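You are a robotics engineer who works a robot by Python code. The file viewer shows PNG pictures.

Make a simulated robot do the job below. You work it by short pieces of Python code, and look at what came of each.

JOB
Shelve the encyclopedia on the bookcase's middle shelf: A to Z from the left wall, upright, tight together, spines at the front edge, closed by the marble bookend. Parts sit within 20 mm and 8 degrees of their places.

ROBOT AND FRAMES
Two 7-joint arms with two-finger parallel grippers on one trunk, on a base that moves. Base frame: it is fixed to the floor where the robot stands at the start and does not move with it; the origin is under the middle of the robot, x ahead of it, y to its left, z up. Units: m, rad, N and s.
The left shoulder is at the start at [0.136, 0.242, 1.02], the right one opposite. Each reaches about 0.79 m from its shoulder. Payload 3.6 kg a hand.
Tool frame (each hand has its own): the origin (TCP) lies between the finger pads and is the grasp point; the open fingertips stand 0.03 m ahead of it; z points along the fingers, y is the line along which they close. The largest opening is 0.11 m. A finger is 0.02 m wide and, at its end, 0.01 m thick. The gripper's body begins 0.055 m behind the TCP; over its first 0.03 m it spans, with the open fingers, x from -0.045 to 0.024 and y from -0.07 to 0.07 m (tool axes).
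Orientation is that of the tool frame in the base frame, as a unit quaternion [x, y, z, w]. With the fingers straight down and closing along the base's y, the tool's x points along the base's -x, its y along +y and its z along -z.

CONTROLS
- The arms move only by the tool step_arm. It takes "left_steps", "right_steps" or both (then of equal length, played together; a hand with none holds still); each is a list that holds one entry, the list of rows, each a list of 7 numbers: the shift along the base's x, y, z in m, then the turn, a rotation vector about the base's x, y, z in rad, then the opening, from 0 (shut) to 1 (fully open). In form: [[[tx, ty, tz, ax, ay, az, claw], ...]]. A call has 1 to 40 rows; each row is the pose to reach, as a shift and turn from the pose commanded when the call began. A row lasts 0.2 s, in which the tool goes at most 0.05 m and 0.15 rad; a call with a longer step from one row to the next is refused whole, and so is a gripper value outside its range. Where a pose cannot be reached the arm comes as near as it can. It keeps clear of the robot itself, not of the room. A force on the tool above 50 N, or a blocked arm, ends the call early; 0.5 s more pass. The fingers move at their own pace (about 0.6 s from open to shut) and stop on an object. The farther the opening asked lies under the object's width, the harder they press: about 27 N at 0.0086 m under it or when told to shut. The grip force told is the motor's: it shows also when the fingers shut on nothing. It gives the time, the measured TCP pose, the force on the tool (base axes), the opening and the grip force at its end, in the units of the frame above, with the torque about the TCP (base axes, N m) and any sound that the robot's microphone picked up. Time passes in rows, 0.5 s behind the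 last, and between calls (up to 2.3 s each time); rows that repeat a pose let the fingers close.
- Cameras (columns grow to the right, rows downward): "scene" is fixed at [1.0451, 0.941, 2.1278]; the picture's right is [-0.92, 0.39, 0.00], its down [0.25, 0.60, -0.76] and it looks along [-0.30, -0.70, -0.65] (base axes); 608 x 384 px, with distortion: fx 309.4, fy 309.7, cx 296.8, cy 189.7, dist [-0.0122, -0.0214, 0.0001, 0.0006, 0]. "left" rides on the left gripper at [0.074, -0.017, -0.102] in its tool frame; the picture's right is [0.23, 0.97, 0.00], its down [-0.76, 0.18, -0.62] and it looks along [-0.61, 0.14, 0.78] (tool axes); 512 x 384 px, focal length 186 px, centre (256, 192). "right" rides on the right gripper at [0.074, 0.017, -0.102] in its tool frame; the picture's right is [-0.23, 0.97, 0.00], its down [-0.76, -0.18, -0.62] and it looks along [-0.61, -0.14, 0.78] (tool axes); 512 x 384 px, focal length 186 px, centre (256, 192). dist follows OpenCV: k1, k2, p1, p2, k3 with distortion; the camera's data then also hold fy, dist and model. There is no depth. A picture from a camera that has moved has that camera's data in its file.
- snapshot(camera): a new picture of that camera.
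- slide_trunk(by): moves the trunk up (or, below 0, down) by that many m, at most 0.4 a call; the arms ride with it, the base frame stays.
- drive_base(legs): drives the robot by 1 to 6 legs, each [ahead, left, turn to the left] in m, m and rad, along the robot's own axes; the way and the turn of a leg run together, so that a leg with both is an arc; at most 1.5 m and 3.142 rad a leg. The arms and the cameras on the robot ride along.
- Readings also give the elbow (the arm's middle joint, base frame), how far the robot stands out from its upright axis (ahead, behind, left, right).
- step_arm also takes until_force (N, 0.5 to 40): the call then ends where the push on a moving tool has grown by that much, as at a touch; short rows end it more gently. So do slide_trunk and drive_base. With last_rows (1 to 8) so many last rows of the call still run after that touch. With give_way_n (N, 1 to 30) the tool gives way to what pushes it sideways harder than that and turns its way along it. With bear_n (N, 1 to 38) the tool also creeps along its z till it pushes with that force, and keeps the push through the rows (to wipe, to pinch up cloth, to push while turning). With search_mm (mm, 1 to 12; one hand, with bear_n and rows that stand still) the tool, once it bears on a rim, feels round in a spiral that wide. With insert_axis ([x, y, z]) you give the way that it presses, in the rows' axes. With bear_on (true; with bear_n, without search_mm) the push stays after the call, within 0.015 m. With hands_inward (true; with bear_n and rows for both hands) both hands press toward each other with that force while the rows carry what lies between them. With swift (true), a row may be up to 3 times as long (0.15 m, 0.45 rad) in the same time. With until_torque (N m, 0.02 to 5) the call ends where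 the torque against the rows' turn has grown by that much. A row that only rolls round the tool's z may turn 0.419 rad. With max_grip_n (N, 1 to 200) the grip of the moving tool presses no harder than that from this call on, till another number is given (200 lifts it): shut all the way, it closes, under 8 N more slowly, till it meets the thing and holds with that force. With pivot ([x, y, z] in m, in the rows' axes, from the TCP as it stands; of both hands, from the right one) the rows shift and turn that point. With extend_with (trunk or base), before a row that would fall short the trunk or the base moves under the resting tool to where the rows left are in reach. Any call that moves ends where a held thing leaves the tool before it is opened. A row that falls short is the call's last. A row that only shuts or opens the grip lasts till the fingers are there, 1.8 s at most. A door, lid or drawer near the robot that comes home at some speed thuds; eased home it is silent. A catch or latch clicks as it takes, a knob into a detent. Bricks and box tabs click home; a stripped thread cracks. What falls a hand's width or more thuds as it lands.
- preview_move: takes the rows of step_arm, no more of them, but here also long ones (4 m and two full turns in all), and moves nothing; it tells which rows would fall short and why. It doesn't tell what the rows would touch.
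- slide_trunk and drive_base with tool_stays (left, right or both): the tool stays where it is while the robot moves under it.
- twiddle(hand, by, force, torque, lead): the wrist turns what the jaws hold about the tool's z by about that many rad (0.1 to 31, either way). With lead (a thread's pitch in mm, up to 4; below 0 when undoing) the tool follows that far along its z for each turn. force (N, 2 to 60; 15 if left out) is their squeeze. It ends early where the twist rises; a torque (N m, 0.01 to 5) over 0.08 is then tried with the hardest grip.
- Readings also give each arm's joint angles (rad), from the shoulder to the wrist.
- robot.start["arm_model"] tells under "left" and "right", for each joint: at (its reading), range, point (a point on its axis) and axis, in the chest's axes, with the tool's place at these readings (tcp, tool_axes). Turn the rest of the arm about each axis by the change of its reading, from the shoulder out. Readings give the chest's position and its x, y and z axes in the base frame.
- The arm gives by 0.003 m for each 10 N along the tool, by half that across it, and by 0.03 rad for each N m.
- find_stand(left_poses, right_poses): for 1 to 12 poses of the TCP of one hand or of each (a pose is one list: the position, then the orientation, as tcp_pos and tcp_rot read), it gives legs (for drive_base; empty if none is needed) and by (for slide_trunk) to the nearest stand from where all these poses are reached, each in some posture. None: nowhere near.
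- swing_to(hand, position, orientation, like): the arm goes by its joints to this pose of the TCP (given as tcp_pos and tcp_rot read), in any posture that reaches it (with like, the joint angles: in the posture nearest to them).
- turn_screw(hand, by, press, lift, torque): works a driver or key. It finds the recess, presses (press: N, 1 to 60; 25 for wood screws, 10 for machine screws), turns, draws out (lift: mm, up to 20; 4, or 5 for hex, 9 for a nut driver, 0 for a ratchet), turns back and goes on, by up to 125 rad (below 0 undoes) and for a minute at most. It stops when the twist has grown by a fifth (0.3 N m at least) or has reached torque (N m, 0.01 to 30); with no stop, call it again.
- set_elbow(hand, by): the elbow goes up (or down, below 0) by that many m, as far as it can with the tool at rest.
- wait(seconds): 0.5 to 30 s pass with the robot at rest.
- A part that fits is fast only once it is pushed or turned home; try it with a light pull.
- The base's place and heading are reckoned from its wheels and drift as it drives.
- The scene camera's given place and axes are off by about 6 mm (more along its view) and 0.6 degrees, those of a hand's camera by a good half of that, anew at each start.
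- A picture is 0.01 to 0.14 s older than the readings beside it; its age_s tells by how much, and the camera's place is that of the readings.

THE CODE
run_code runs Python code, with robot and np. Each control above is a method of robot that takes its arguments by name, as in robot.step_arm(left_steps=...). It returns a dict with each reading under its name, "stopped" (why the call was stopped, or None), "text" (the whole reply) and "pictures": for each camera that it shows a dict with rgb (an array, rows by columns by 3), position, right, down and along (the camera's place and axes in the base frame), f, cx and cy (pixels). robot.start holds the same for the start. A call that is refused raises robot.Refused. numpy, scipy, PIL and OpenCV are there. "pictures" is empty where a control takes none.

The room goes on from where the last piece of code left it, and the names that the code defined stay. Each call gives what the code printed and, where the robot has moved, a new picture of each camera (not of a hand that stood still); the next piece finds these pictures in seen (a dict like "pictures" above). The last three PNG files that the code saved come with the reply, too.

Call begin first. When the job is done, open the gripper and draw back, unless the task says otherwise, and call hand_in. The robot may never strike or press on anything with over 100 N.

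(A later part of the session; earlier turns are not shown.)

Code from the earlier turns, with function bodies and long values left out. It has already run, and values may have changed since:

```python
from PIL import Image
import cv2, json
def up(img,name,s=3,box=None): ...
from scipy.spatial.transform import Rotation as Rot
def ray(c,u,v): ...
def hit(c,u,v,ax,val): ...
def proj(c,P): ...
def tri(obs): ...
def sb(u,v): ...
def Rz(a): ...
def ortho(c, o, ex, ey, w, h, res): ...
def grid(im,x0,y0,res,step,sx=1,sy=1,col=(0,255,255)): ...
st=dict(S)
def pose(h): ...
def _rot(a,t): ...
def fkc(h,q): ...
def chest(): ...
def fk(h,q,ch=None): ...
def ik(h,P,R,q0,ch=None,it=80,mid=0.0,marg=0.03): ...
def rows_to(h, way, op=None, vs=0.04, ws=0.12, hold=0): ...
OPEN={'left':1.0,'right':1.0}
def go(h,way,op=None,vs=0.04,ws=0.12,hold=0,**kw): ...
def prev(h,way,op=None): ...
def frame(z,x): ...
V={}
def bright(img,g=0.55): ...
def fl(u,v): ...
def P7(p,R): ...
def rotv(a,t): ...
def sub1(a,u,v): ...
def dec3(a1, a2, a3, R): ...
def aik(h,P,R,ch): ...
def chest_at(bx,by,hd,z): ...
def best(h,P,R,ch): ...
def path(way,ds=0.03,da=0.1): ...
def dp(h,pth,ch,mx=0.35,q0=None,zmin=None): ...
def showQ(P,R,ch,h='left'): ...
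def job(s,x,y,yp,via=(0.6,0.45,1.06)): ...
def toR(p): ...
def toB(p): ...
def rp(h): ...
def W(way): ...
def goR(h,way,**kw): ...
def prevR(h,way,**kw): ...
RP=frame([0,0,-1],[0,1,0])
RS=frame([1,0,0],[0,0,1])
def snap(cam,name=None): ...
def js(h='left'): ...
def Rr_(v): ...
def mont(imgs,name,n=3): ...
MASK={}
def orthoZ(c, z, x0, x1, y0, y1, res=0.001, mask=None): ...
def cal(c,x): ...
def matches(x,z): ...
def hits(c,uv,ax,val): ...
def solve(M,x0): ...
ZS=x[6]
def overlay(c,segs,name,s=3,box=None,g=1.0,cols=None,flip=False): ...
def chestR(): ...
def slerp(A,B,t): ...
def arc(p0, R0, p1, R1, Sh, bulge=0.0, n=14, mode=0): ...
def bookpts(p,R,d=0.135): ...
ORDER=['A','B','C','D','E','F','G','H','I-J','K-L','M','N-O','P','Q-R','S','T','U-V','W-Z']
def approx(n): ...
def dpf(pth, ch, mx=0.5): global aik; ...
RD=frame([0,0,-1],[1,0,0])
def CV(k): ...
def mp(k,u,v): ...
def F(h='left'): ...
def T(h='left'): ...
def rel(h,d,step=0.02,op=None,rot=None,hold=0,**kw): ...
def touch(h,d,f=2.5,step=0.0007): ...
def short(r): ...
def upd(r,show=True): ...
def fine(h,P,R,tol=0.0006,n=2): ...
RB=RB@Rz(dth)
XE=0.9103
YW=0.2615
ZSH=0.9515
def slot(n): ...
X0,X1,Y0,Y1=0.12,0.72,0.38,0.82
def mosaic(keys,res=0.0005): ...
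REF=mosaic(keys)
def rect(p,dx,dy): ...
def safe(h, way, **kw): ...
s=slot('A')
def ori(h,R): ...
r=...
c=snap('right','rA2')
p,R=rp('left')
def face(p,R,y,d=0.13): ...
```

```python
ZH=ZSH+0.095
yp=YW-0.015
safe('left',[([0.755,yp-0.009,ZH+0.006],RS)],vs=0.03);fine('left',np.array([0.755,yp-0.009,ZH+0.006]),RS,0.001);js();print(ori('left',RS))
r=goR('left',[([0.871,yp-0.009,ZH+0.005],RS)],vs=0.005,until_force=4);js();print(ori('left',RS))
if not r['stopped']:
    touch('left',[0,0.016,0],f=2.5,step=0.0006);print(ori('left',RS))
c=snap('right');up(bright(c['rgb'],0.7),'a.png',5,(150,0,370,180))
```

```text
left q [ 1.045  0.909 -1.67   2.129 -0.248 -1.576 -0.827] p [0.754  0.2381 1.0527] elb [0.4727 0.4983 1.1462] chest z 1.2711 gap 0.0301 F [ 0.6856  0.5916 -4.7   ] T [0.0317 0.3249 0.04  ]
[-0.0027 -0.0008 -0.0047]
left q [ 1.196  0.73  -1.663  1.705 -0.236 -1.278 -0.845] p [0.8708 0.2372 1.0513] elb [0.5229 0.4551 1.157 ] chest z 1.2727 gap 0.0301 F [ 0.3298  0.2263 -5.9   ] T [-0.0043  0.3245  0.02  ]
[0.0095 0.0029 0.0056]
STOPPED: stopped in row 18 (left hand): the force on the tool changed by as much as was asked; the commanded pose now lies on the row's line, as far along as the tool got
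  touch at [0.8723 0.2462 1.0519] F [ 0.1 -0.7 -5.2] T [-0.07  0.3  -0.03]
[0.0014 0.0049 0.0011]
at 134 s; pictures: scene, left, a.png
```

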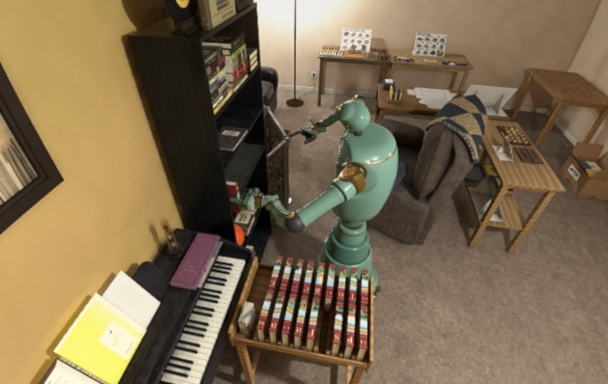

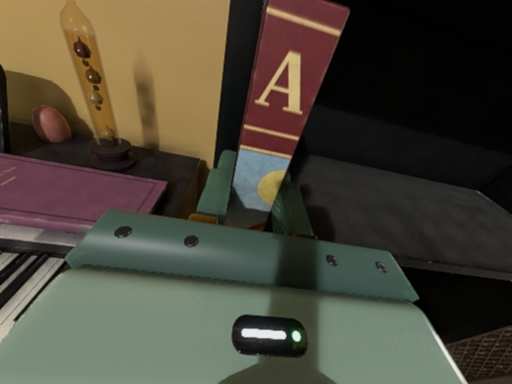

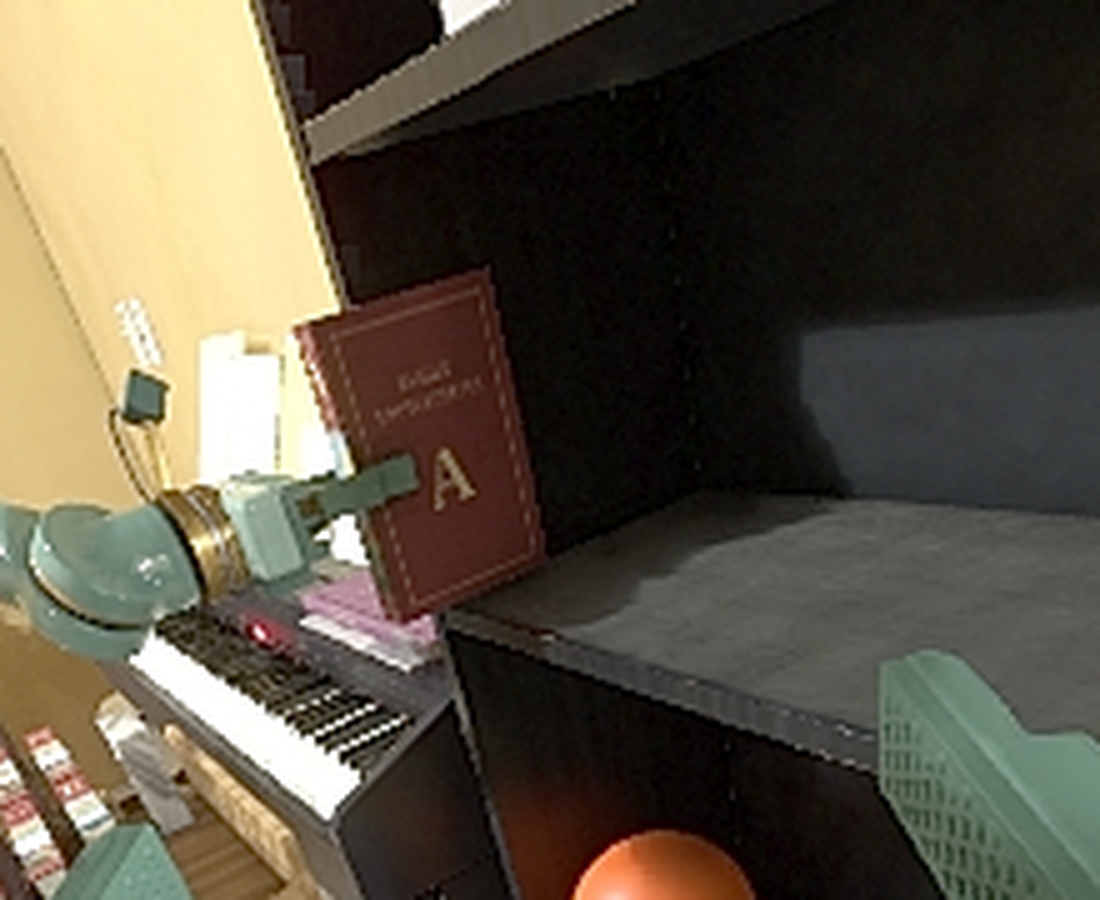

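```python
touch('left',[0,0.0005,-0.012],f=4,step=0.0005);print(ori('left',RS))
r=upd(robot.wait(seconds=0.6));js();print(np.array(r['left_mean force'])@RB if 'left_mean force' in r else r.keys())
```

```text
STOPPED: stopped in row 17 (left hand): the force on the tool changed by as much as was asked; the commanded pose now lies on the row's line, as far along as the tool got
  touch at [0.871  0.2465 1.0472] F [ 0.9 -0.2 -1.5] T [-0.07  0.11  0.  ]
[ 0.0013 -0.0041  0.0011]
left q [ 1.183  0.744 -1.665  1.689 -0.276 -1.253 -0.815] p [0.871  0.2465 1.0472] elb [0.52   0.4598 1.1571] chest z 1.2727 gap 0.0301 F [ 0.9119  0.2617 -1.7   ] T [-0.0648  0.0768  0.02  ]
[ 0.6876  0.023  -1.69  ]
at 138 s; pictures: scene, left
```

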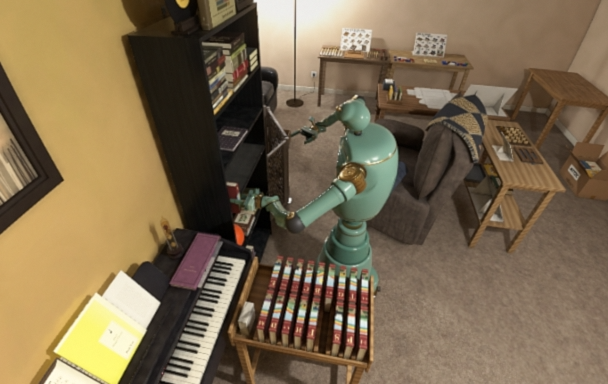

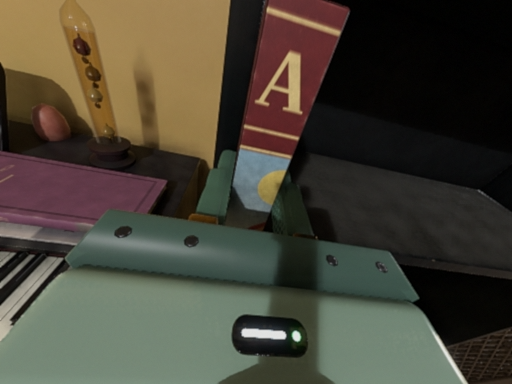

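```python
def mF(r,h='left'): return (np.array(r[h+'_mean force'])@RB).round(1)
r=rel('left',[0,0.0007,-0.0004],step=0.0004,hold=3);js();print(mF(r))
r=rel('left',[0,0,0],op=0.38,hold=3);js();print(mF(r))
r=rel('left',[-0.055,0,0],step=0.008);js()
c=snap('left','pA');c=CV('pA')
def box(xs,yc,zb=None):
    zb=ZSH if zb is None else zb
    return [[xs,yc+a*0.015,zb+b*0.19] for a,b in((-1,0),(1,0),(1,1),(-1,1),(-1,0))]
overlay(c,[box(0.8625,0.247)],'a.png',4,(120,0,400,250),g=0.7)
```

```text
left q [ 1.185  0.745 -1.665  1.689 -0.276 -1.246 -0.817] p [0.8712 0.2467 1.0473] elb [0.5186 0.4591 1.154 ] chest z 1.2728 gap 0.0301 F [-0.5533 -2.1986 -1.2   ] T [-0.1245  0.1814 -0.03  ]
[-0.1 -1.7 -1. ]
left q [ 1.185  0.747 -1.665  1.689 -0.278 -1.244 -0.817] p [0.8711 0.247  1.0473] elb [0.5186 0.4591 1.154 ] chest z 1.2728 gap 0.0418 F [0.1084 0.1956 0.2   ] T [-0.0417  0.0078  0.01  ]
[-0.5 -0.3 -0.1]
left q [ 1.101  0.841 -1.644  1.901 -0.274 -1.384 -0.831] p [0.8174 0.2467 1.0458] elb [0.4923 0.482  1.1501] chest z 1.2728 gap 0.0418 F [ 0.2263 -0.3298 -0.4   ] T [ 0.0226 -0.033  -0.03  ]
at 144 s; pictures: scene, left, a.png
```

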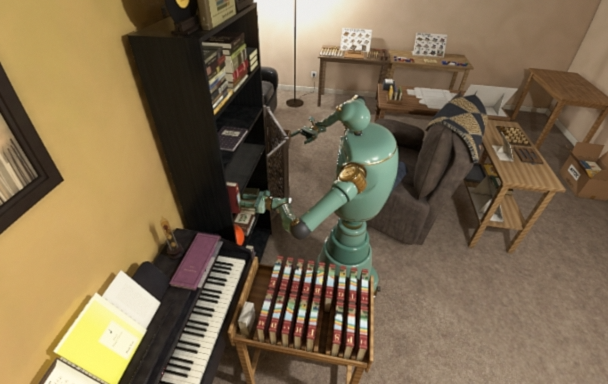

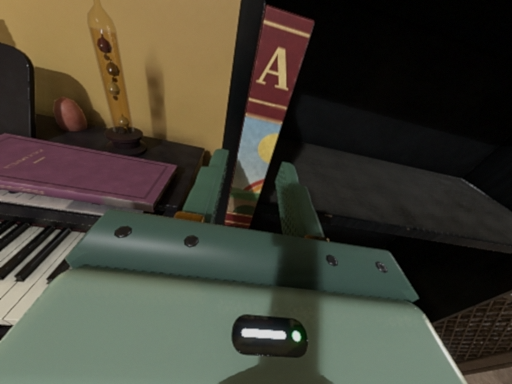

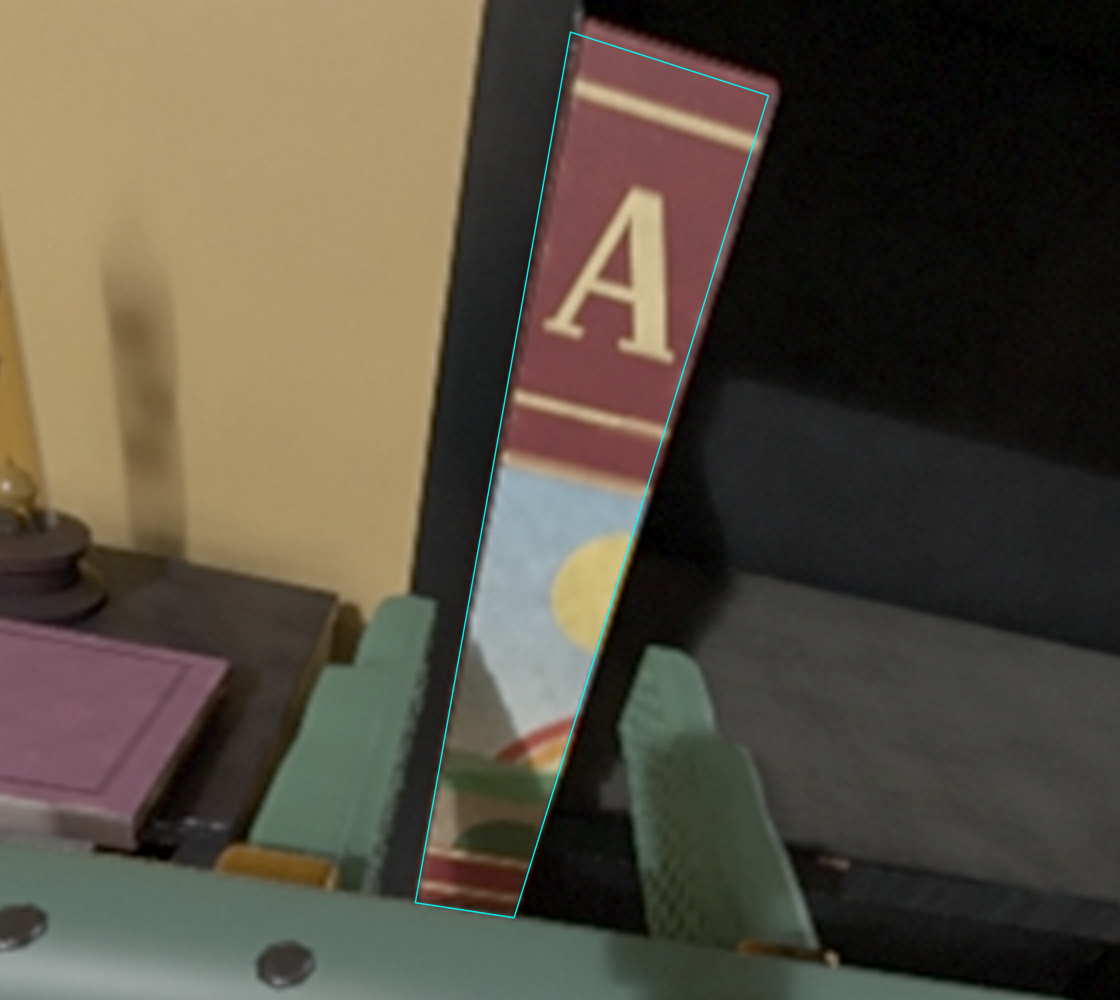

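```python
ZP=ZSH+0.06
goR('left',[([0.818,0.245,ZP],RS)],op=0.0,hold=2);fine('left',np.array([0.822,0.245,ZP]),RS,0.001);js()
r=goR('left',[([0.86,0.2455,ZP],RS)],vs=0.003,until_force=9);js()
if not r['stopped']:
    r=goR('left',[([XE-0.03+0.0005,0.2455,ZP],RS)],vs=0.002,until_force=9);js()
rel('left',[-0.04,0,0],step=0.01)
goR('left',[([0.78,0.2,1.05],RS)],op=0.38)
c=snap('left','qA');c=CV('qA')
overlay(c,[box(XE,0.2465),[[XE,YW,ZSH],[XE,-0.43,ZSH]]],'a.png',4,(100,0,400,250),g=0.7)
c=snap('right');up(bright(c['rgb'],0.7),'b.png',5,(150,0,370,180))
```

```text
left q [ 1.072  0.787 -1.682  1.789 -0.342 -1.374 -0.75 ] p [0.8221 0.2443 1.0112] elb [0.4989 0.4688 1.1364] chest z 1.2724 gap 0.0 F [ 0.3864  0.1438 -0.2   ] T [-0.0031  0.0221 -0.01  ]
left q [ 1.108  0.723 -1.67   1.644 -0.349 -1.279 -0.75 ] p [0.8601 0.247  1.0112] elb [0.5129 0.4508 1.1343] chest z 1.2724 gap 0.0 F [-2.7854  0.8784  0.5   ] T [ 0.0031 -0.0221  0.01  ]
left q [ 1.131  0.684 -1.672  1.56  -0.363 -1.216 -0.747] p [0.8788 0.2436 1.0114] elb [0.5237 0.4451 1.1393] chest z 1.2724 gap 0.0 F [-1.6309  1.6704  1.6   ] T [ 0.0139 -0.0026  0.06  ]
at 153 s; pictures: scene, left, a.png, b.png
```

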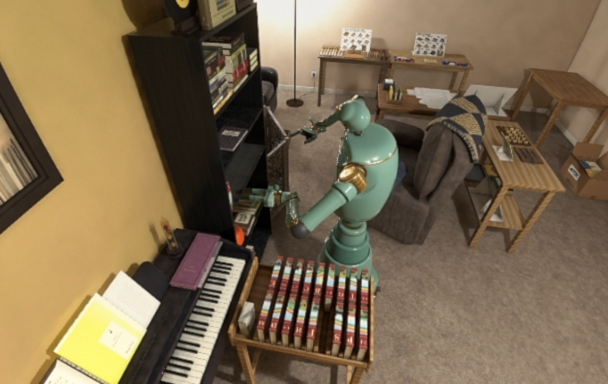

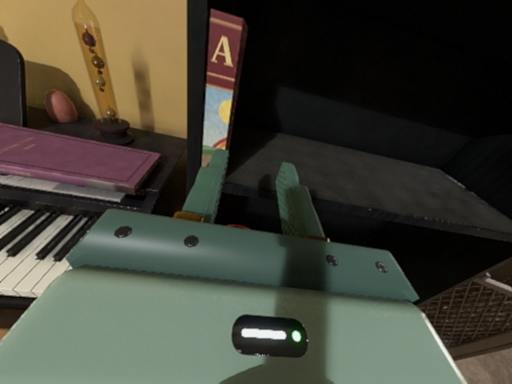

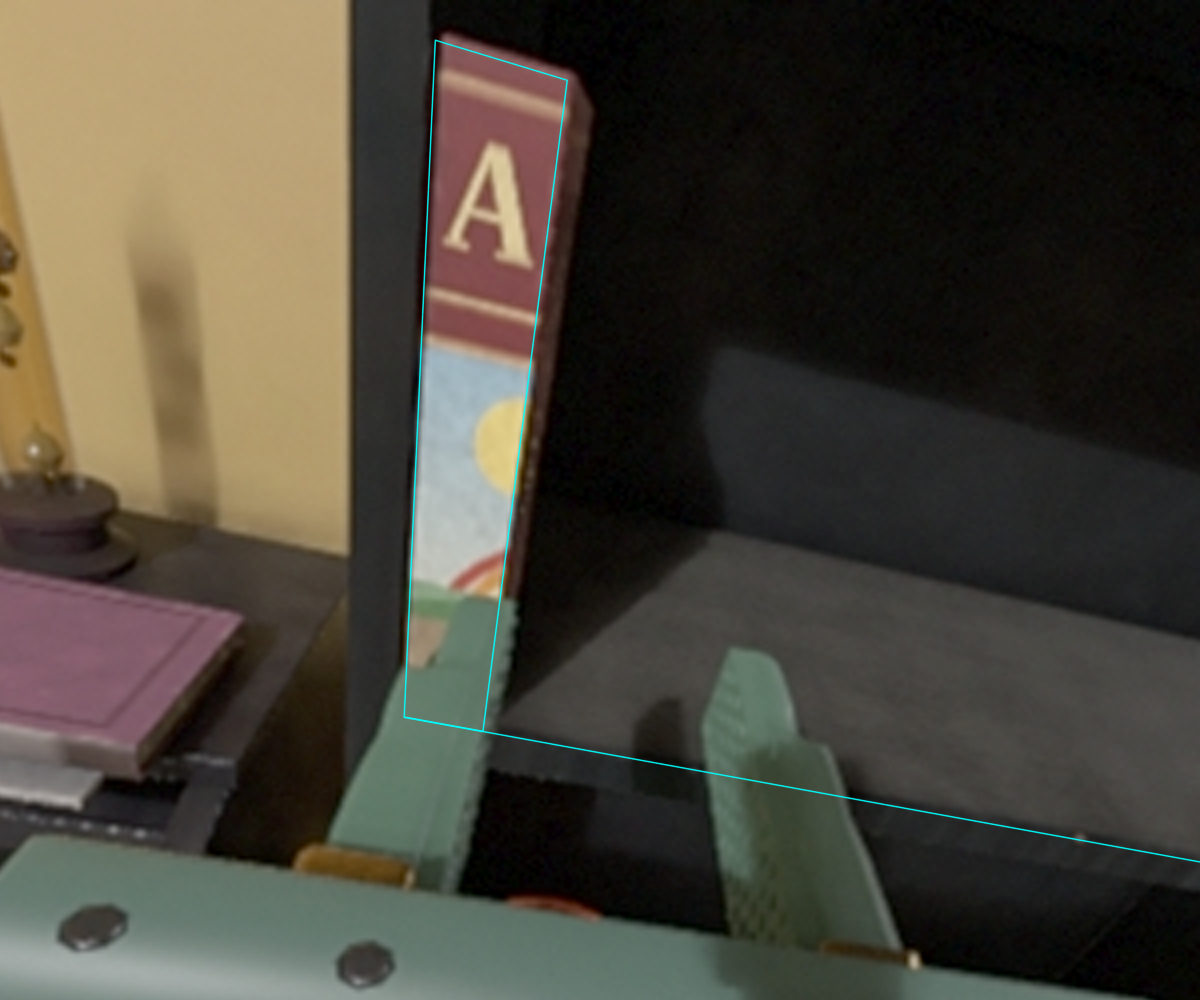

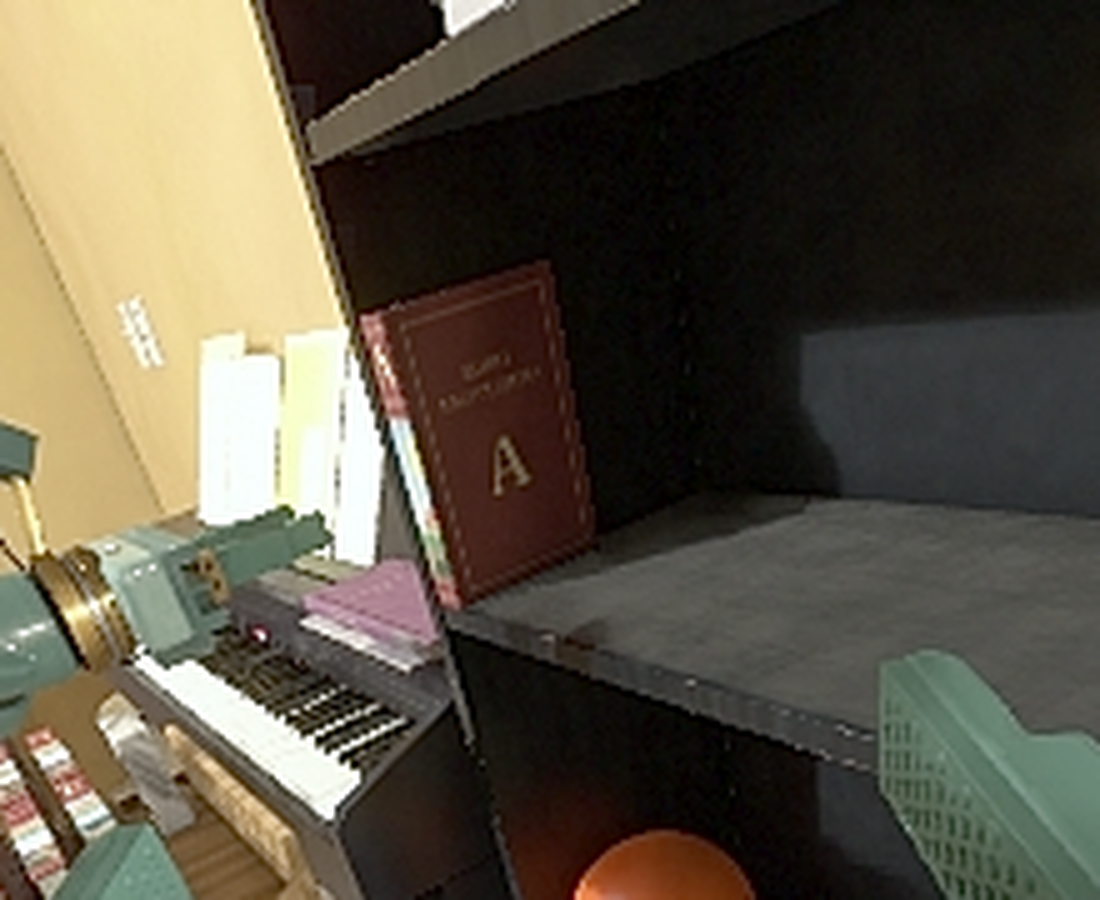

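```python
SHELVED=['A']
def prevL(h,way):
    rows,o=rows_to(h,W(way),None,vs=0.12,ws=0.4);assert len(rows)<=40,len(rows)
    return robot.preview_move(**{h+'_steps':[rows]})['text']
safe('left',[([0.71,0.10,1.02],RS),([0.70,0.12,1.02],RD),([0.68,0.42,1.02],Rz(-0.5)@RP),([0.55,0.58,1.0],RP)]);js()
for n in ORDER[1:]:
    s=slot(n)
    print(n,prevL('left',[([s[0],s[1],0.98],RP),([s[0],s[1],0.826],RP),([s[0],s[1],1.0],RP),([0.55,0.58,1.02],RP)])[:230])
```

```text
left q [ 0.433  1.819 -0.845  1.85   2.018 -1.227 -1.136] p [0.5493 0.5799 0.9994] elb [0.2943 0.5766 1.3293] chest z 1.2725 gap 0.0424 F [-0.5657  0.8246  0.6   ] T [-0.0278  0.0052  0.02  ]
B every row is in reach
C every row is in reach
D every row is in reach
E every row is in reach
F every row is in reach
G every row is in reach
H every row is in reach
I-J every row is in reach
K-L every row is in reach
M every row is in reach
N-O every row is in reach
P every row is in reach
Q-R every row is in reach
S every row is in reach
T every row is in reach
U-V every row is in reach
W-Z every row is in reach
at 160 s; pictures: scene, left
```

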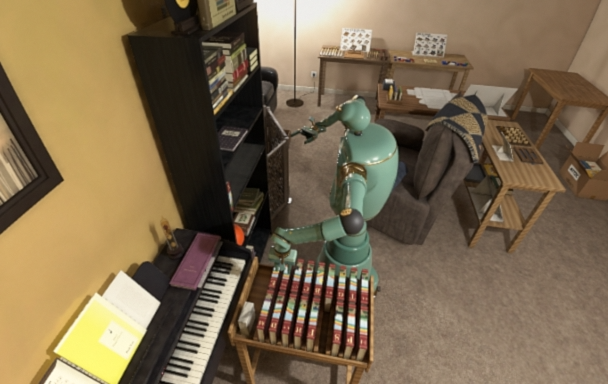

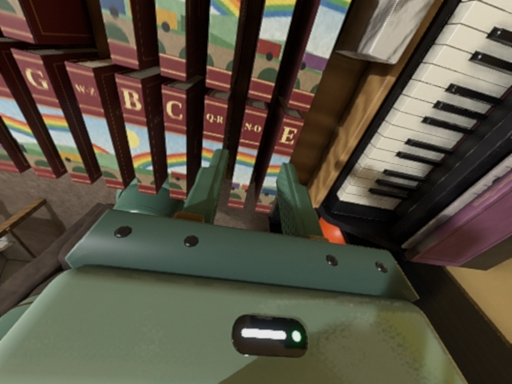

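```python
CMD={}
def reset_cmd(h='left'): CMD[h]=pose(h)
reset_cmd()
def mkrows(h,way,op,vs,ws,hold):
    p0,R0=CMD[h];p,R=p0,R0;rows=[];o=OPEN[h] if op is None else op
    for w in W(way):
        P,Q=w[0],w[1]
        if len(w)>2:o=w[2]
        rv=Rot.from_matrix(Q@R.T).as_rotvec()
        n=max(1,int(np.ceil(max(np.linalg.norm(P-p)/vs,np.linalg.norm(rv)/ws)-1e-6)))
        for i in range(1,n+1):
            rows.append([float(x) for x in(*(p+(P-p)*i/n-p0),*Rot.from_matrix(Rr_(rv*i/n)@R@R0.T).as_rotvec(),o)])
        p,R=P,Q
    return rows+[rows[-1]]*hold,o
class Halt(Exception): pass
def mv1(way,h='left',op=None,vs=0.04,ws=0.12,hold=0,free=True,check=True,expect=False,**kw):
    rows,o=mkrows(h,way,op,vs,ws,hold)
    if check:
        t=robot.preview_move(**{h+'_steps':[rows]})['text']
        if not t.startswith('every'): raise Halt('preview: '+t)
    r=robot.step_arm(**{h+'_steps':[rows]},**kw);OPEN[h]=o
    if expect and r['stopped'] and 'changed by as much' in r['stopped']:
        r2=dict(r);r2['stopped']=None;upd(r2)
    else: upd(r)
    p0,R0=CMD[h];last=np.array(rows[-1]);pm,Rm=pose(h)
    if r['stopped']:
        d=last[:3];t=np.clip((pm-p0)@d/max(d@d,1e-12),0,1)
        CMD[h]=(p0+t*d,Rr_(last[3:6]*t)@R0) if len(way)==1 else (pm,Rm)
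        if not(expect and 'changed by as much' in r['stopped']): CMD[h]=(pm,Rm);raise Halt(r['stopped'])
    else:
        pc,Rc=p0+last[:3],Rr_(last[3:6])@R0
        e=np.linalg.norm(pm-pc);ea=np.linalg.norm(Rot.from_matrix(Rm@Rc.T).as_rotvec())
        if e>0.006 or ea>0.04: CMD[h]=(pm,Rm);raise Halt('off target %.4f %.3f'%(e,ea))
        k=0.3 if free else 0.0
        CMD[h]=(pc+k*(pm-pc),slerp(Rc,Rm,k))
    return r
def mv(way,h='left',**kw):
    i=0
    while i<len(way):
        j=len(way)
        while j>i+1 and len(mkrows(h,way[i:j],None,kw.get('vs',0.04),kw.get('ws',0.12),kw.get('hold',0))[0])>40: j-=1
        r=mv1(way[i:j],h,**kw);i=j
    return r
def cR(h='left'): p,R=CMD[h];return toR(p),RB.T@R
def by(d,h='left',**kw): p,R=cR(h);return mv1([(p+np.array(d),R)],h,**kw)
def info(tag,r=None):
    f=mF(r) if r is not None and 'left_mean force' in r else F().round(1)
    print('%-8s'%tag,rp('left')[0].round(4),'F',f,'T',T().round(2),'gap',st['left_finger_gap'])
def tmpl(n,res=0.001,padx=0.0):
    s=slot(n);im=cv2.GaussianBlur(REF,(0,0),0.7)
    U,Vv=np.meshgrid(np.arange(-0.015-padx+res/2,0.015+padx,res),np.arange(0.095-res/2,-0.095,-res))
    return cv2.remap(im,((s[0]+U-X0)/0.0005).astype(np.float32),((Y1-s[1]-Vv)/0.0005).astype(np.float32),cv2.INTER_LINEAR).astype(np.float32),U,Vv
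def sample(c,P,mask):
    q=proj(c,P.reshape(-1,3)).reshape(*P.shape[:-1],2).astype(np.float32)
    return cv2.remap(c['rgb'],q[...,0],q[...,1],cv2.INTER_LINEAR).astype(np.float32),cv2.remap(mask,q[...,0],q[...,1],cv2.INTER_NEAREST)>0
def ncc(a,b,m):
    if m.sum()<200: return 0
    a=np.sqrt(a[m]);b=np.sqrt(b[m]);a=a-a.mean(0);b=b-b.mean(0);return float((a*b).sum()/np.sqrt((a*a).sum()*(b*b).sum()+1e-9))
from scipy.optimize import minimize
def locate(c,n,mask,rng=0.006):
    Tm,U,Vv=tmpl(n,padx=0.003);s=slot(n);keep=Vv>-0.03
    def sc_(x):
        P=np.stack([s[0]+x[0]/1000+U-x[2]/100*Vv,s[1]+x[1]/1000+Vv+x[2]/100*U,np.full(U.shape,ZS)],-1)
        I,m=sample(c,P,mask);return -ncc(Tm,I,m&keep)
    g=np.arange(-rng*1000,rng*1000+.1,2.0);x0=min(([a,b,0] for a in g for b in g),key=sc_)
    r=minimize(sc_,x0,method='Nelder-Mead',options=dict(initial_simplex=np.array(x0)+np.r_[np.zeros((1,3)),np.eye(3)],xatol=0.03,fatol=1e-5))
    return r.x[0]/1000,r.x[1]/1000,r.x[2]/100,-r.fun
print(locate(CV('hA'),'A',MASK['left42']))
def hover(n):
    s=slot(n)
    mv([([s[0],s[1],0.97],RP),([s[0],s[1],0.90],RP)],op=0.38)
    snap('left','h'+n);c=CV('h'+n);L_=locate(c,n,MASK['left42']);print('locate',n,np.round(L_,4));return L_
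def grip(n,L_):
    dx,dy,th,q=L_
    if q<0.8 or abs(dx)>0.004 or abs(dy)>0.006 or abs(th)>0.03: raise Halt('locate')
    s=slot(n)+[dx,dy,0];R=Rz(th*0.5)@RP
    mv([([s[0],s[1],0.873],R)],vs=0.01)
    mv([([s[0],s[1],0.826],R)],vs=0.004,until_force=4);info('down')
    r=by([0,0,0],op=0.0,hold=2,free=False,check=False);info('shut',r)
    if abs(st['left_finger_gap']-0.030)>0.002: raise Halt('grip')
    G[n]=dict(off=rp('left')[0]-s)
    by([0,0,0.02],vs=0.005,free=False)
    mv([([s[0],s[1],1.02],R)],vs=0.02);info('lifted');snap('left','l'+n)
    if not -6.8<F()[2]<-4: raise Halt('weight')
G={}
L_=hover('B');js()
overlay(CV('hB'),[rect(slot('B')+[L_[0],L_[1],0],0.015,0.095)],'a.png',3,(100,0,420,260))
```

```text
(np.float64(0.0005713796094938241), np.float64(-0.000839625578927168), np.float64(-0.002492709375442506), np.float64(0.9265685081481934))
locate B [0.0016 0.0012 0.0017 0.9367]
left q [ 0.461  1.906 -1.499  2.276  1.103 -0.658 -0.667] p [0.3925 0.4961 0.8992] elb [0.2736 0.571  1.3419] chest z 1.2725 gap 0.0424 F [0.7987 0.4267 1.3   ] T [-0.0057  0.0082  0.    ]
at 162 s; pictures: scene, left, a.png
```

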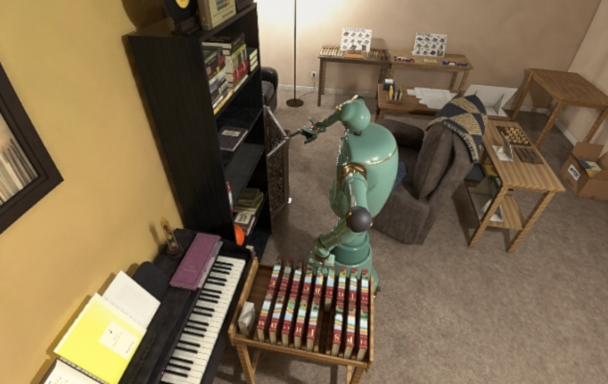

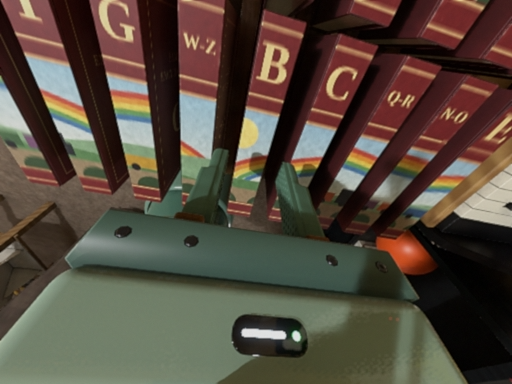

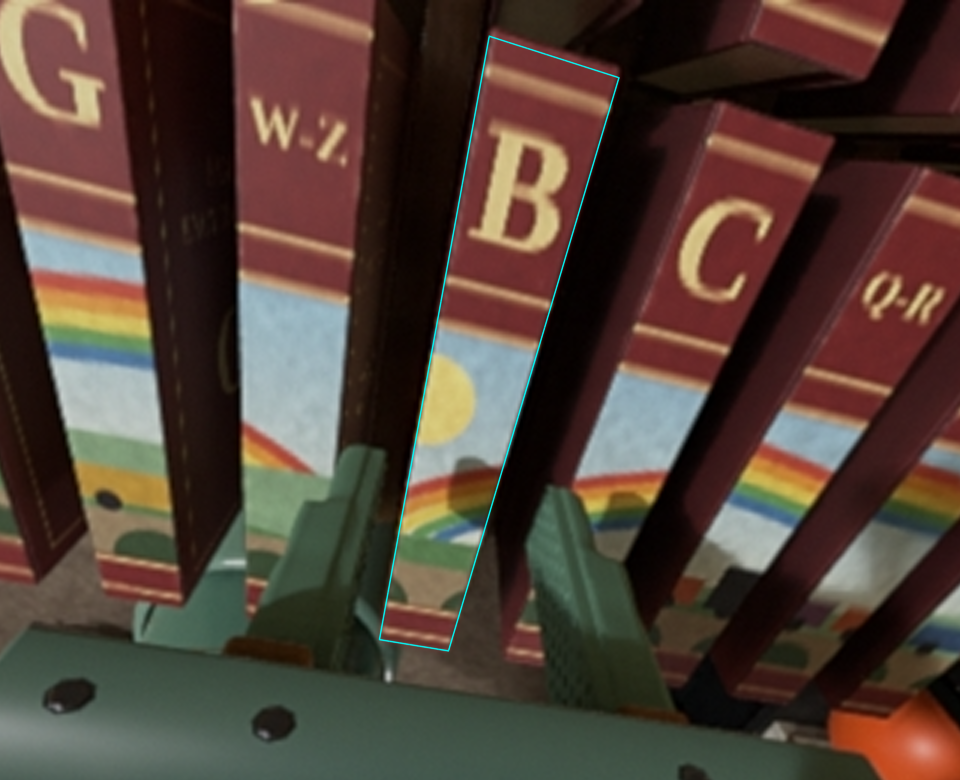

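```python
def carry():
    p,R=cR()
    mv([([max(p[0],0.52),max(p[1],0.56) if p[0]<0.52 else p[1],1.03],RP),([0.68,0.42,1.04],Rz(-0.5)@RP),([0.70,0.12,1.02],RD)],vs=0.03,ws=0.1)
    mv([([0.71,0.10,1.04],RS)],ws=0.08);info('upright')
def back():
    mv([([0.71,0.10,1.02],RS),([0.70,0.12,1.02],RD),([0.68,0.42,1.02],Rz(-0.5)@RP),([0.55,0.58,1.0],RP)])
def insert(n,yp,xg=None):
    xg=XE-0.035 if xg is None else xg
    zh=ZH+0.0005+G[n]['off'][1]
    mv([([0.755,yp-0.008,zh+0.006],RS)],vs=0.03);snap('left','f'+n)
    mv([([xg,yp-0.008,zh+0.005],RS)],vs=0.005,until_force=4);info('in')
    r=by([0,0.0135,0],vs=0.0006,until_force=2.5,expect=True,free=False);info('side'+('*' if r['stopped'] else ' none'))
    if not r['stopped']: raise Halt('no neighbour felt')
    r=by([0,0,-0.012],vs=0.0005,until_force=4,expect=True,free=False);info('down'+('*' if r['stopped'] else ' none'))
    if not r['stopped']: raise Halt('no shelf felt')
    r=by([0,0.0008,-0.0003],vs=0.0004,hold=3,free=False,check=False);info('snug',r)
    return r
grip('B',L_);print(G['B'])
carry()
r=insert('B',0.2465-0.030)
c=snap('right');up(bright(c['rgb'],0.7),'b.png',5,(150,0,370,180))
```

```text
down     [0.3925 0.4961 0.8263] F [-0.7 -0.1 -0.2] T [ 0.03 -0.02 -0.03] gap 0.0424
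shut     [0.3925 0.4961 0.8268] F [-0.6 -0.2  0.6] T [-0.18  0.02  0.  ] gap 0.0297
lifted   [0.3913 0.4946 1.0194] F [ 0.1  0.2 -4.9] T [ 0.   -0.02  0.  ] gap 0.0297
{'off': array([ 0.0013, -0.0003, -0.0071])}
upright  [0.7107 0.0994 1.0393] F [ 0.4 -0.6 -5.1] T [-0.04  0.29 -0.01] gap 0.0297
in       [0.8742 0.2087 1.051 ] F [ 0.9 -0.1 -5. ] T [-0.    0.3   0.01] gap 0.0297
side*    [0.8739 0.2164 1.0503] F [-0.1 -0.8 -5.7] T [ 0.02  0.28 -0.11] gap 0.0297
down*    [0.8739 0.2152 1.0461] F [ 0.6 -0.  -1. ] T [ 0.1   0.03 -0.04] gap 0.0297
snug     [0.8741 0.2155 1.0462] F [-0.4 -1.9 -1.4] T [-0.01  0.2  -0.1 ] gap 0.0297
at 198 s; pictures: scene, right, left, b.png
```

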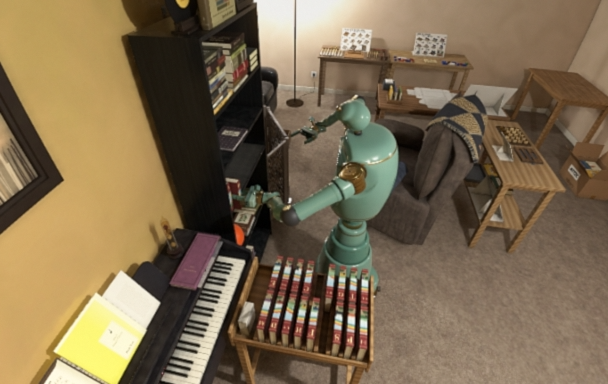

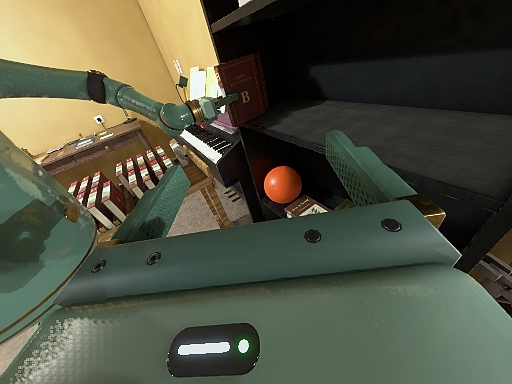

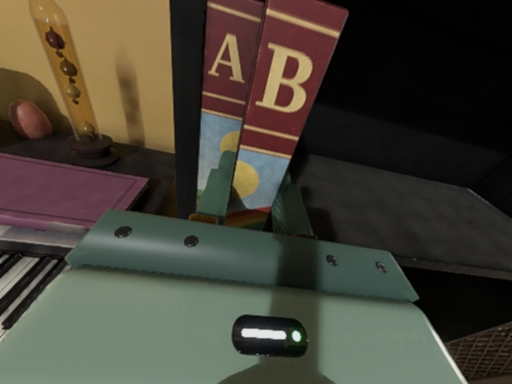

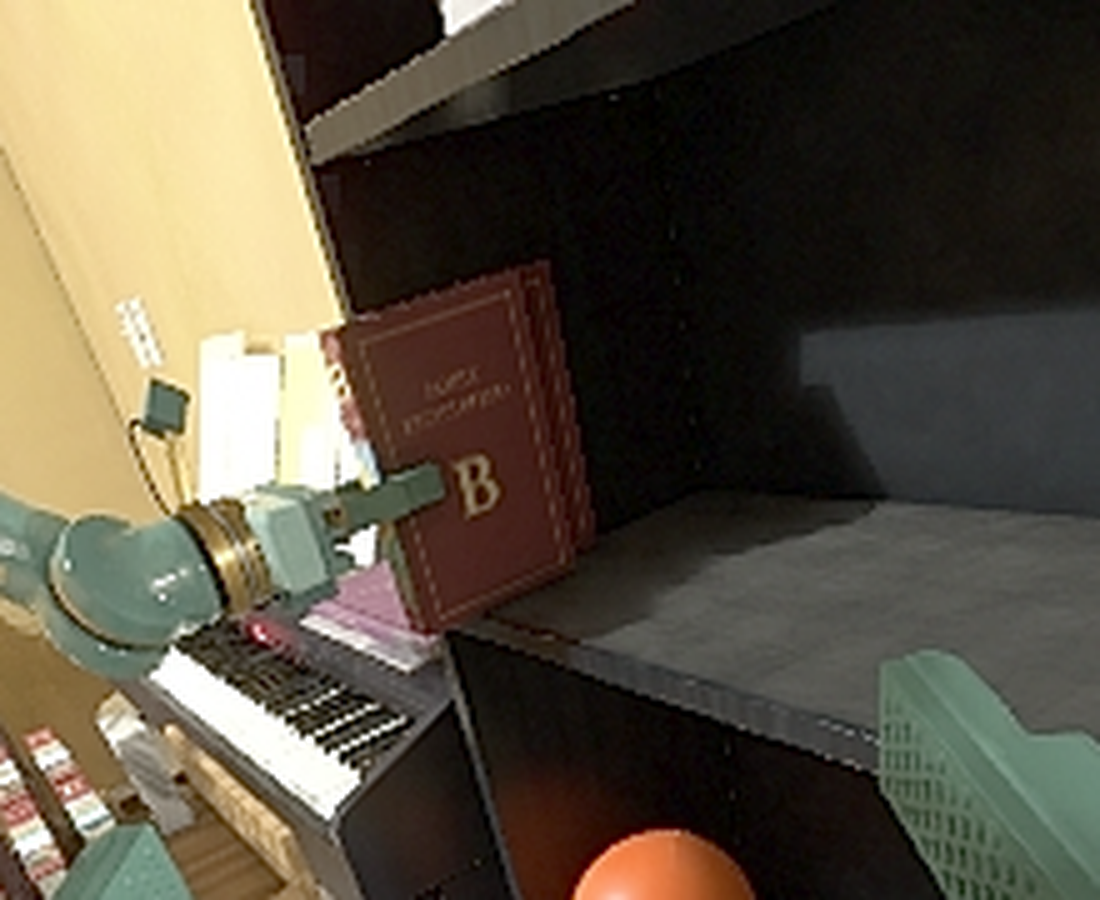

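```python
def snug(ft=4.5):
    for i in range(7):
        r=by([0,0.0005,0],hold=3,free=False,check=False)
        if mF(r)[1]<-ft: break
    info('snug%d'%i,r);return r
def release_push(n,xs=None):
    xs=XE+0.001 if xs is None else xs
    y=rp('left')[0][1];G[n]['y']=y
    p,R=cR();mv1([([p[0],y,p[2]],R,0.38)],hold=3,free=False,check=False);info('open')
    by([-0.055,0,0],vs=0.008)
    mv([([0.82,y-0.001,ZP],RS)],op=0.0,hold=2);snap('left','p'+n)
    e=rp('left')[0]-[0.82,y-0.001,ZP]
    if abs(e[1])>0.0008: mv([([0.821,y-0.001-0.7*e[1],ZP],RS)],free=False);e[1]=0.7*e[1]
    else: e[1]=0
    info('behind')
    mv([([xs-0.03+0.0008,y-e[1],ZP],RS)],vs=0.002,until_force=9,free=False);info('pushed')
    short_=xs-0.03-rp('left')[0][0]
    if short_>0.0008: by([short_,0,0],vs=0.001,free=False,check=False);info('pushed2')
    G[n]['x']=rp('left')[0][0]+0.03
    by([-0.04,0,0],vs=0.01)
    mv([([0.77,y-0.03,1.05],RS)],op=0.38);snap('left','q'+n);SHELVED.append(n)
def spine_fit(c,n,y0,mask,x0=None,free_x=True):
    Tm,U,Vv=tmpl(n,padx=-0.0);x0=XE if x0 is None else x0
    def sc_(x):
        P=np.stack([np.full(U.shape,x0+x[1]/1000),y0+x[0]/1000-U,ZSH+0.0965+Vv],-1)
        I,m=sample(c,P,mask);return -ncc(Tm,I,m)
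    s0=min(([a,b] for a in np.arange(-6,6.1,2) for b in(-4,0,4)),key=sc_)
    r=minimize(sc_,s0,method='Nelder-Mead',options=dict(initial_simplex=np.array(s0)+np.r_[np.zeros((1,2)),np.eye(2)],xatol=0.03,fatol=1e-5))
    return r.x[0],r.x[1],-r.fun
def YN(n): return YW-0.015-0.030*ORDER.index(n)
def rowcheck(key,names=None,mask='left42',pic='a.png'):
    c=CV(key);names=names or SHELVED[-5:]
    print('row',{n:tuple(float(a) for a in np.round(spine_fit(c,n,YN(n),MASK[mask]),2)) for n in names})
    if pic: overlay(c,[box(XE,YN(n)) for n in SHELVED]+[[[XE,YW,ZSH],[XE,-0.43,ZSH]]],pic,3,(0,0,400,250),g=0.7)
snug();release_push('B');rowcheck('qB')
```

```text
snug1    [0.874  0.2158 1.0462] F [-0.2 -4.8 -1.9] T [-0.01  0.15 -0.15] gap 0.0297
open     [0.8743 0.2151 1.0456] F [-0.3  0.1 -0.4] T [-0.02 -0.01 -0.03] gap 0.0416
behind   [0.8201 0.2149 1.0109] F [-0.6  0.5  0.7] T [0.   0.   0.02] gap 0.0
pushed   [0.8813 0.2167 1.0117] F [-2.9  0.5  1.9] T [ 0.03 -0.04 -0.01] gap 0.0
row {'A': (0.46, -4.29, 0.91), 'B': (0.21, -5.43, 0.87)}
at 213 s; pictures: scene, right, left, a.png
```

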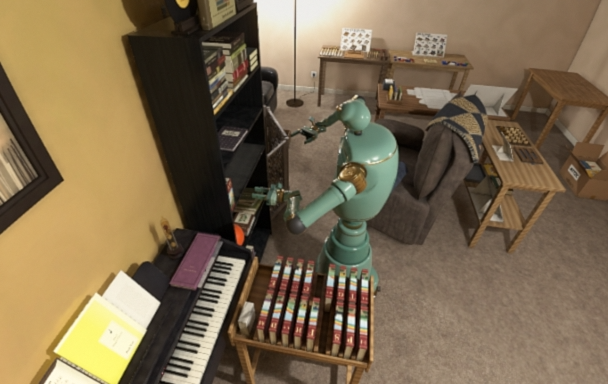

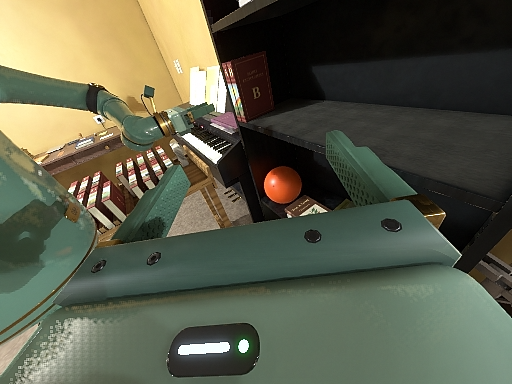

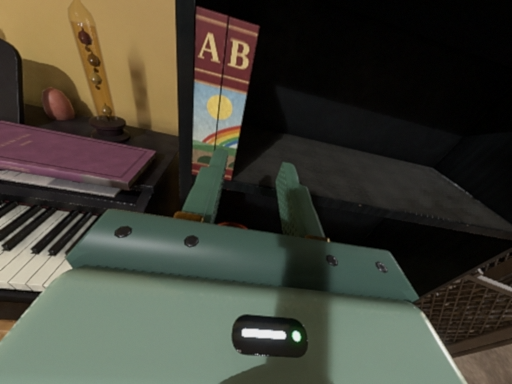

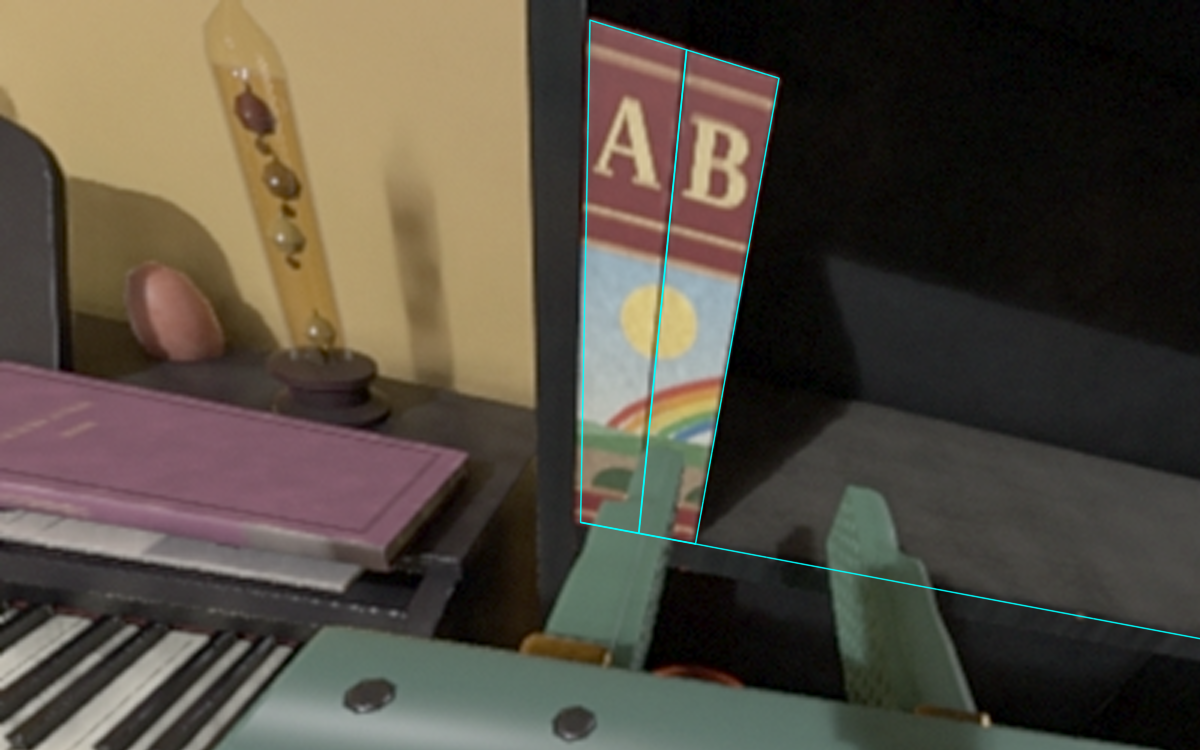

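```python
def spine_fit(c,n,y0,mask,x0=None):
    Tm,U,Vv=tmpl(n,padx=-0.0);x0=XE if x0 is None else x0
    def sc_(x):
        P=np.stack([np.full(U.shape,x0+x[1]/1000),y0+x[0]/1000-U,ZSH+0.095+x[2]/1000+Vv],-1)
        I,m=sample(c,P,mask);return -ncc(Tm,I,m)+1e-4*x[2]**2
    s0=min(([a,b,0] for a in np.arange(-6,6.1,2) for b in(-4,0,4)),key=sc_)
    r=minimize(sc_,s0,method='Nelder-Mead',options=dict(initial_simplex=np.array(s0)+np.r_[np.zeros((1,3)),np.eye(3)],xatol=0.03,fatol=1e-5))
    return r.x[0],r.x[1],r.x[2],-r.fun
def whole(n,pic='a.png'):
    print('=====',n)
    k=ORDER.index(n);assert SHELVED==ORDER[:k]
    back();L_=hover(n);grip(n,L_);carry()
    insert(n,G[ORDER[k-1]]['y']-0.030);snug();release_push(n);rowcheck('q'+n,pic=pic)
whole('C')
```

```text
===== C
locate C [ 0.0021  0.0001 -0.005   0.9306]
down     [0.4446 0.495  0.8257] F [ 0.5 -0.4  0. ] T [-0.01 -0.03  0.03] gap 0.0424
shut     [0.4449 0.4951 0.8257] F [-0.1 -0.1  0.6] T [0.26 0.12 0.08] gap 0.0298
lifted   [0.4455 0.4961 1.0195] F [ 0.7 -0.1 -5.4] T [ 0.   -0.02  0.03] gap 0.0298
upright  [0.7108 0.0988 1.0384] F [-0.1  0.5 -5.7] T [-0.02  0.34 -0.03] gap 0.0298
in       [0.8755 0.1775 1.0529] F [-0.1 -0.2 -5.2] T [0.03 0.3  0.01] gap 0.0298
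side*    [0.8746 0.1855 1.0521] F [ 0.7 -2.2 -6.4] T [-0.05  0.28 -0.22] gap 0.0298
down*    [0.8756 0.1856 1.0443] F [-2.1 -0.3 -1. ] T [-0.02  0.28  0.  ] gap 0.0298
snug     [0.8757 0.1861 1.0443] F [-0.8 -1.9 -2.3] T [-0.03  0.03 -0.1 ] gap 0.0298
snug3    [0.8757 0.1863 1.0443] F [ 0.6 -5.8 -2.6] T [-0.02 -0.02 -0.15] gap 0.0298
open     [0.8752 0.1875 1.0449] F [-0.1  0.7  0.3] T [-0.01  0.    0.  ] gap 0.0422
behind   [0.8215 0.1856 1.0114] F [-0.4  0.4  0. ] T [ 0.03 -0.01  0.02] gap 0.0001
pushed   [0.8812 0.186  1.0115] F [-2.4  1.5  1.5] T [ 0.    0.   -0.01] gap 0.0001
row {'A': (2.07, 0.47, -1.18, 0.97), 'B': (1.28, 1.89, -1.67, 0.98), 'C': (1.74, 1.29, -2.07, 0.96)}
at 274 s; pictures: scene, left, a.png
```

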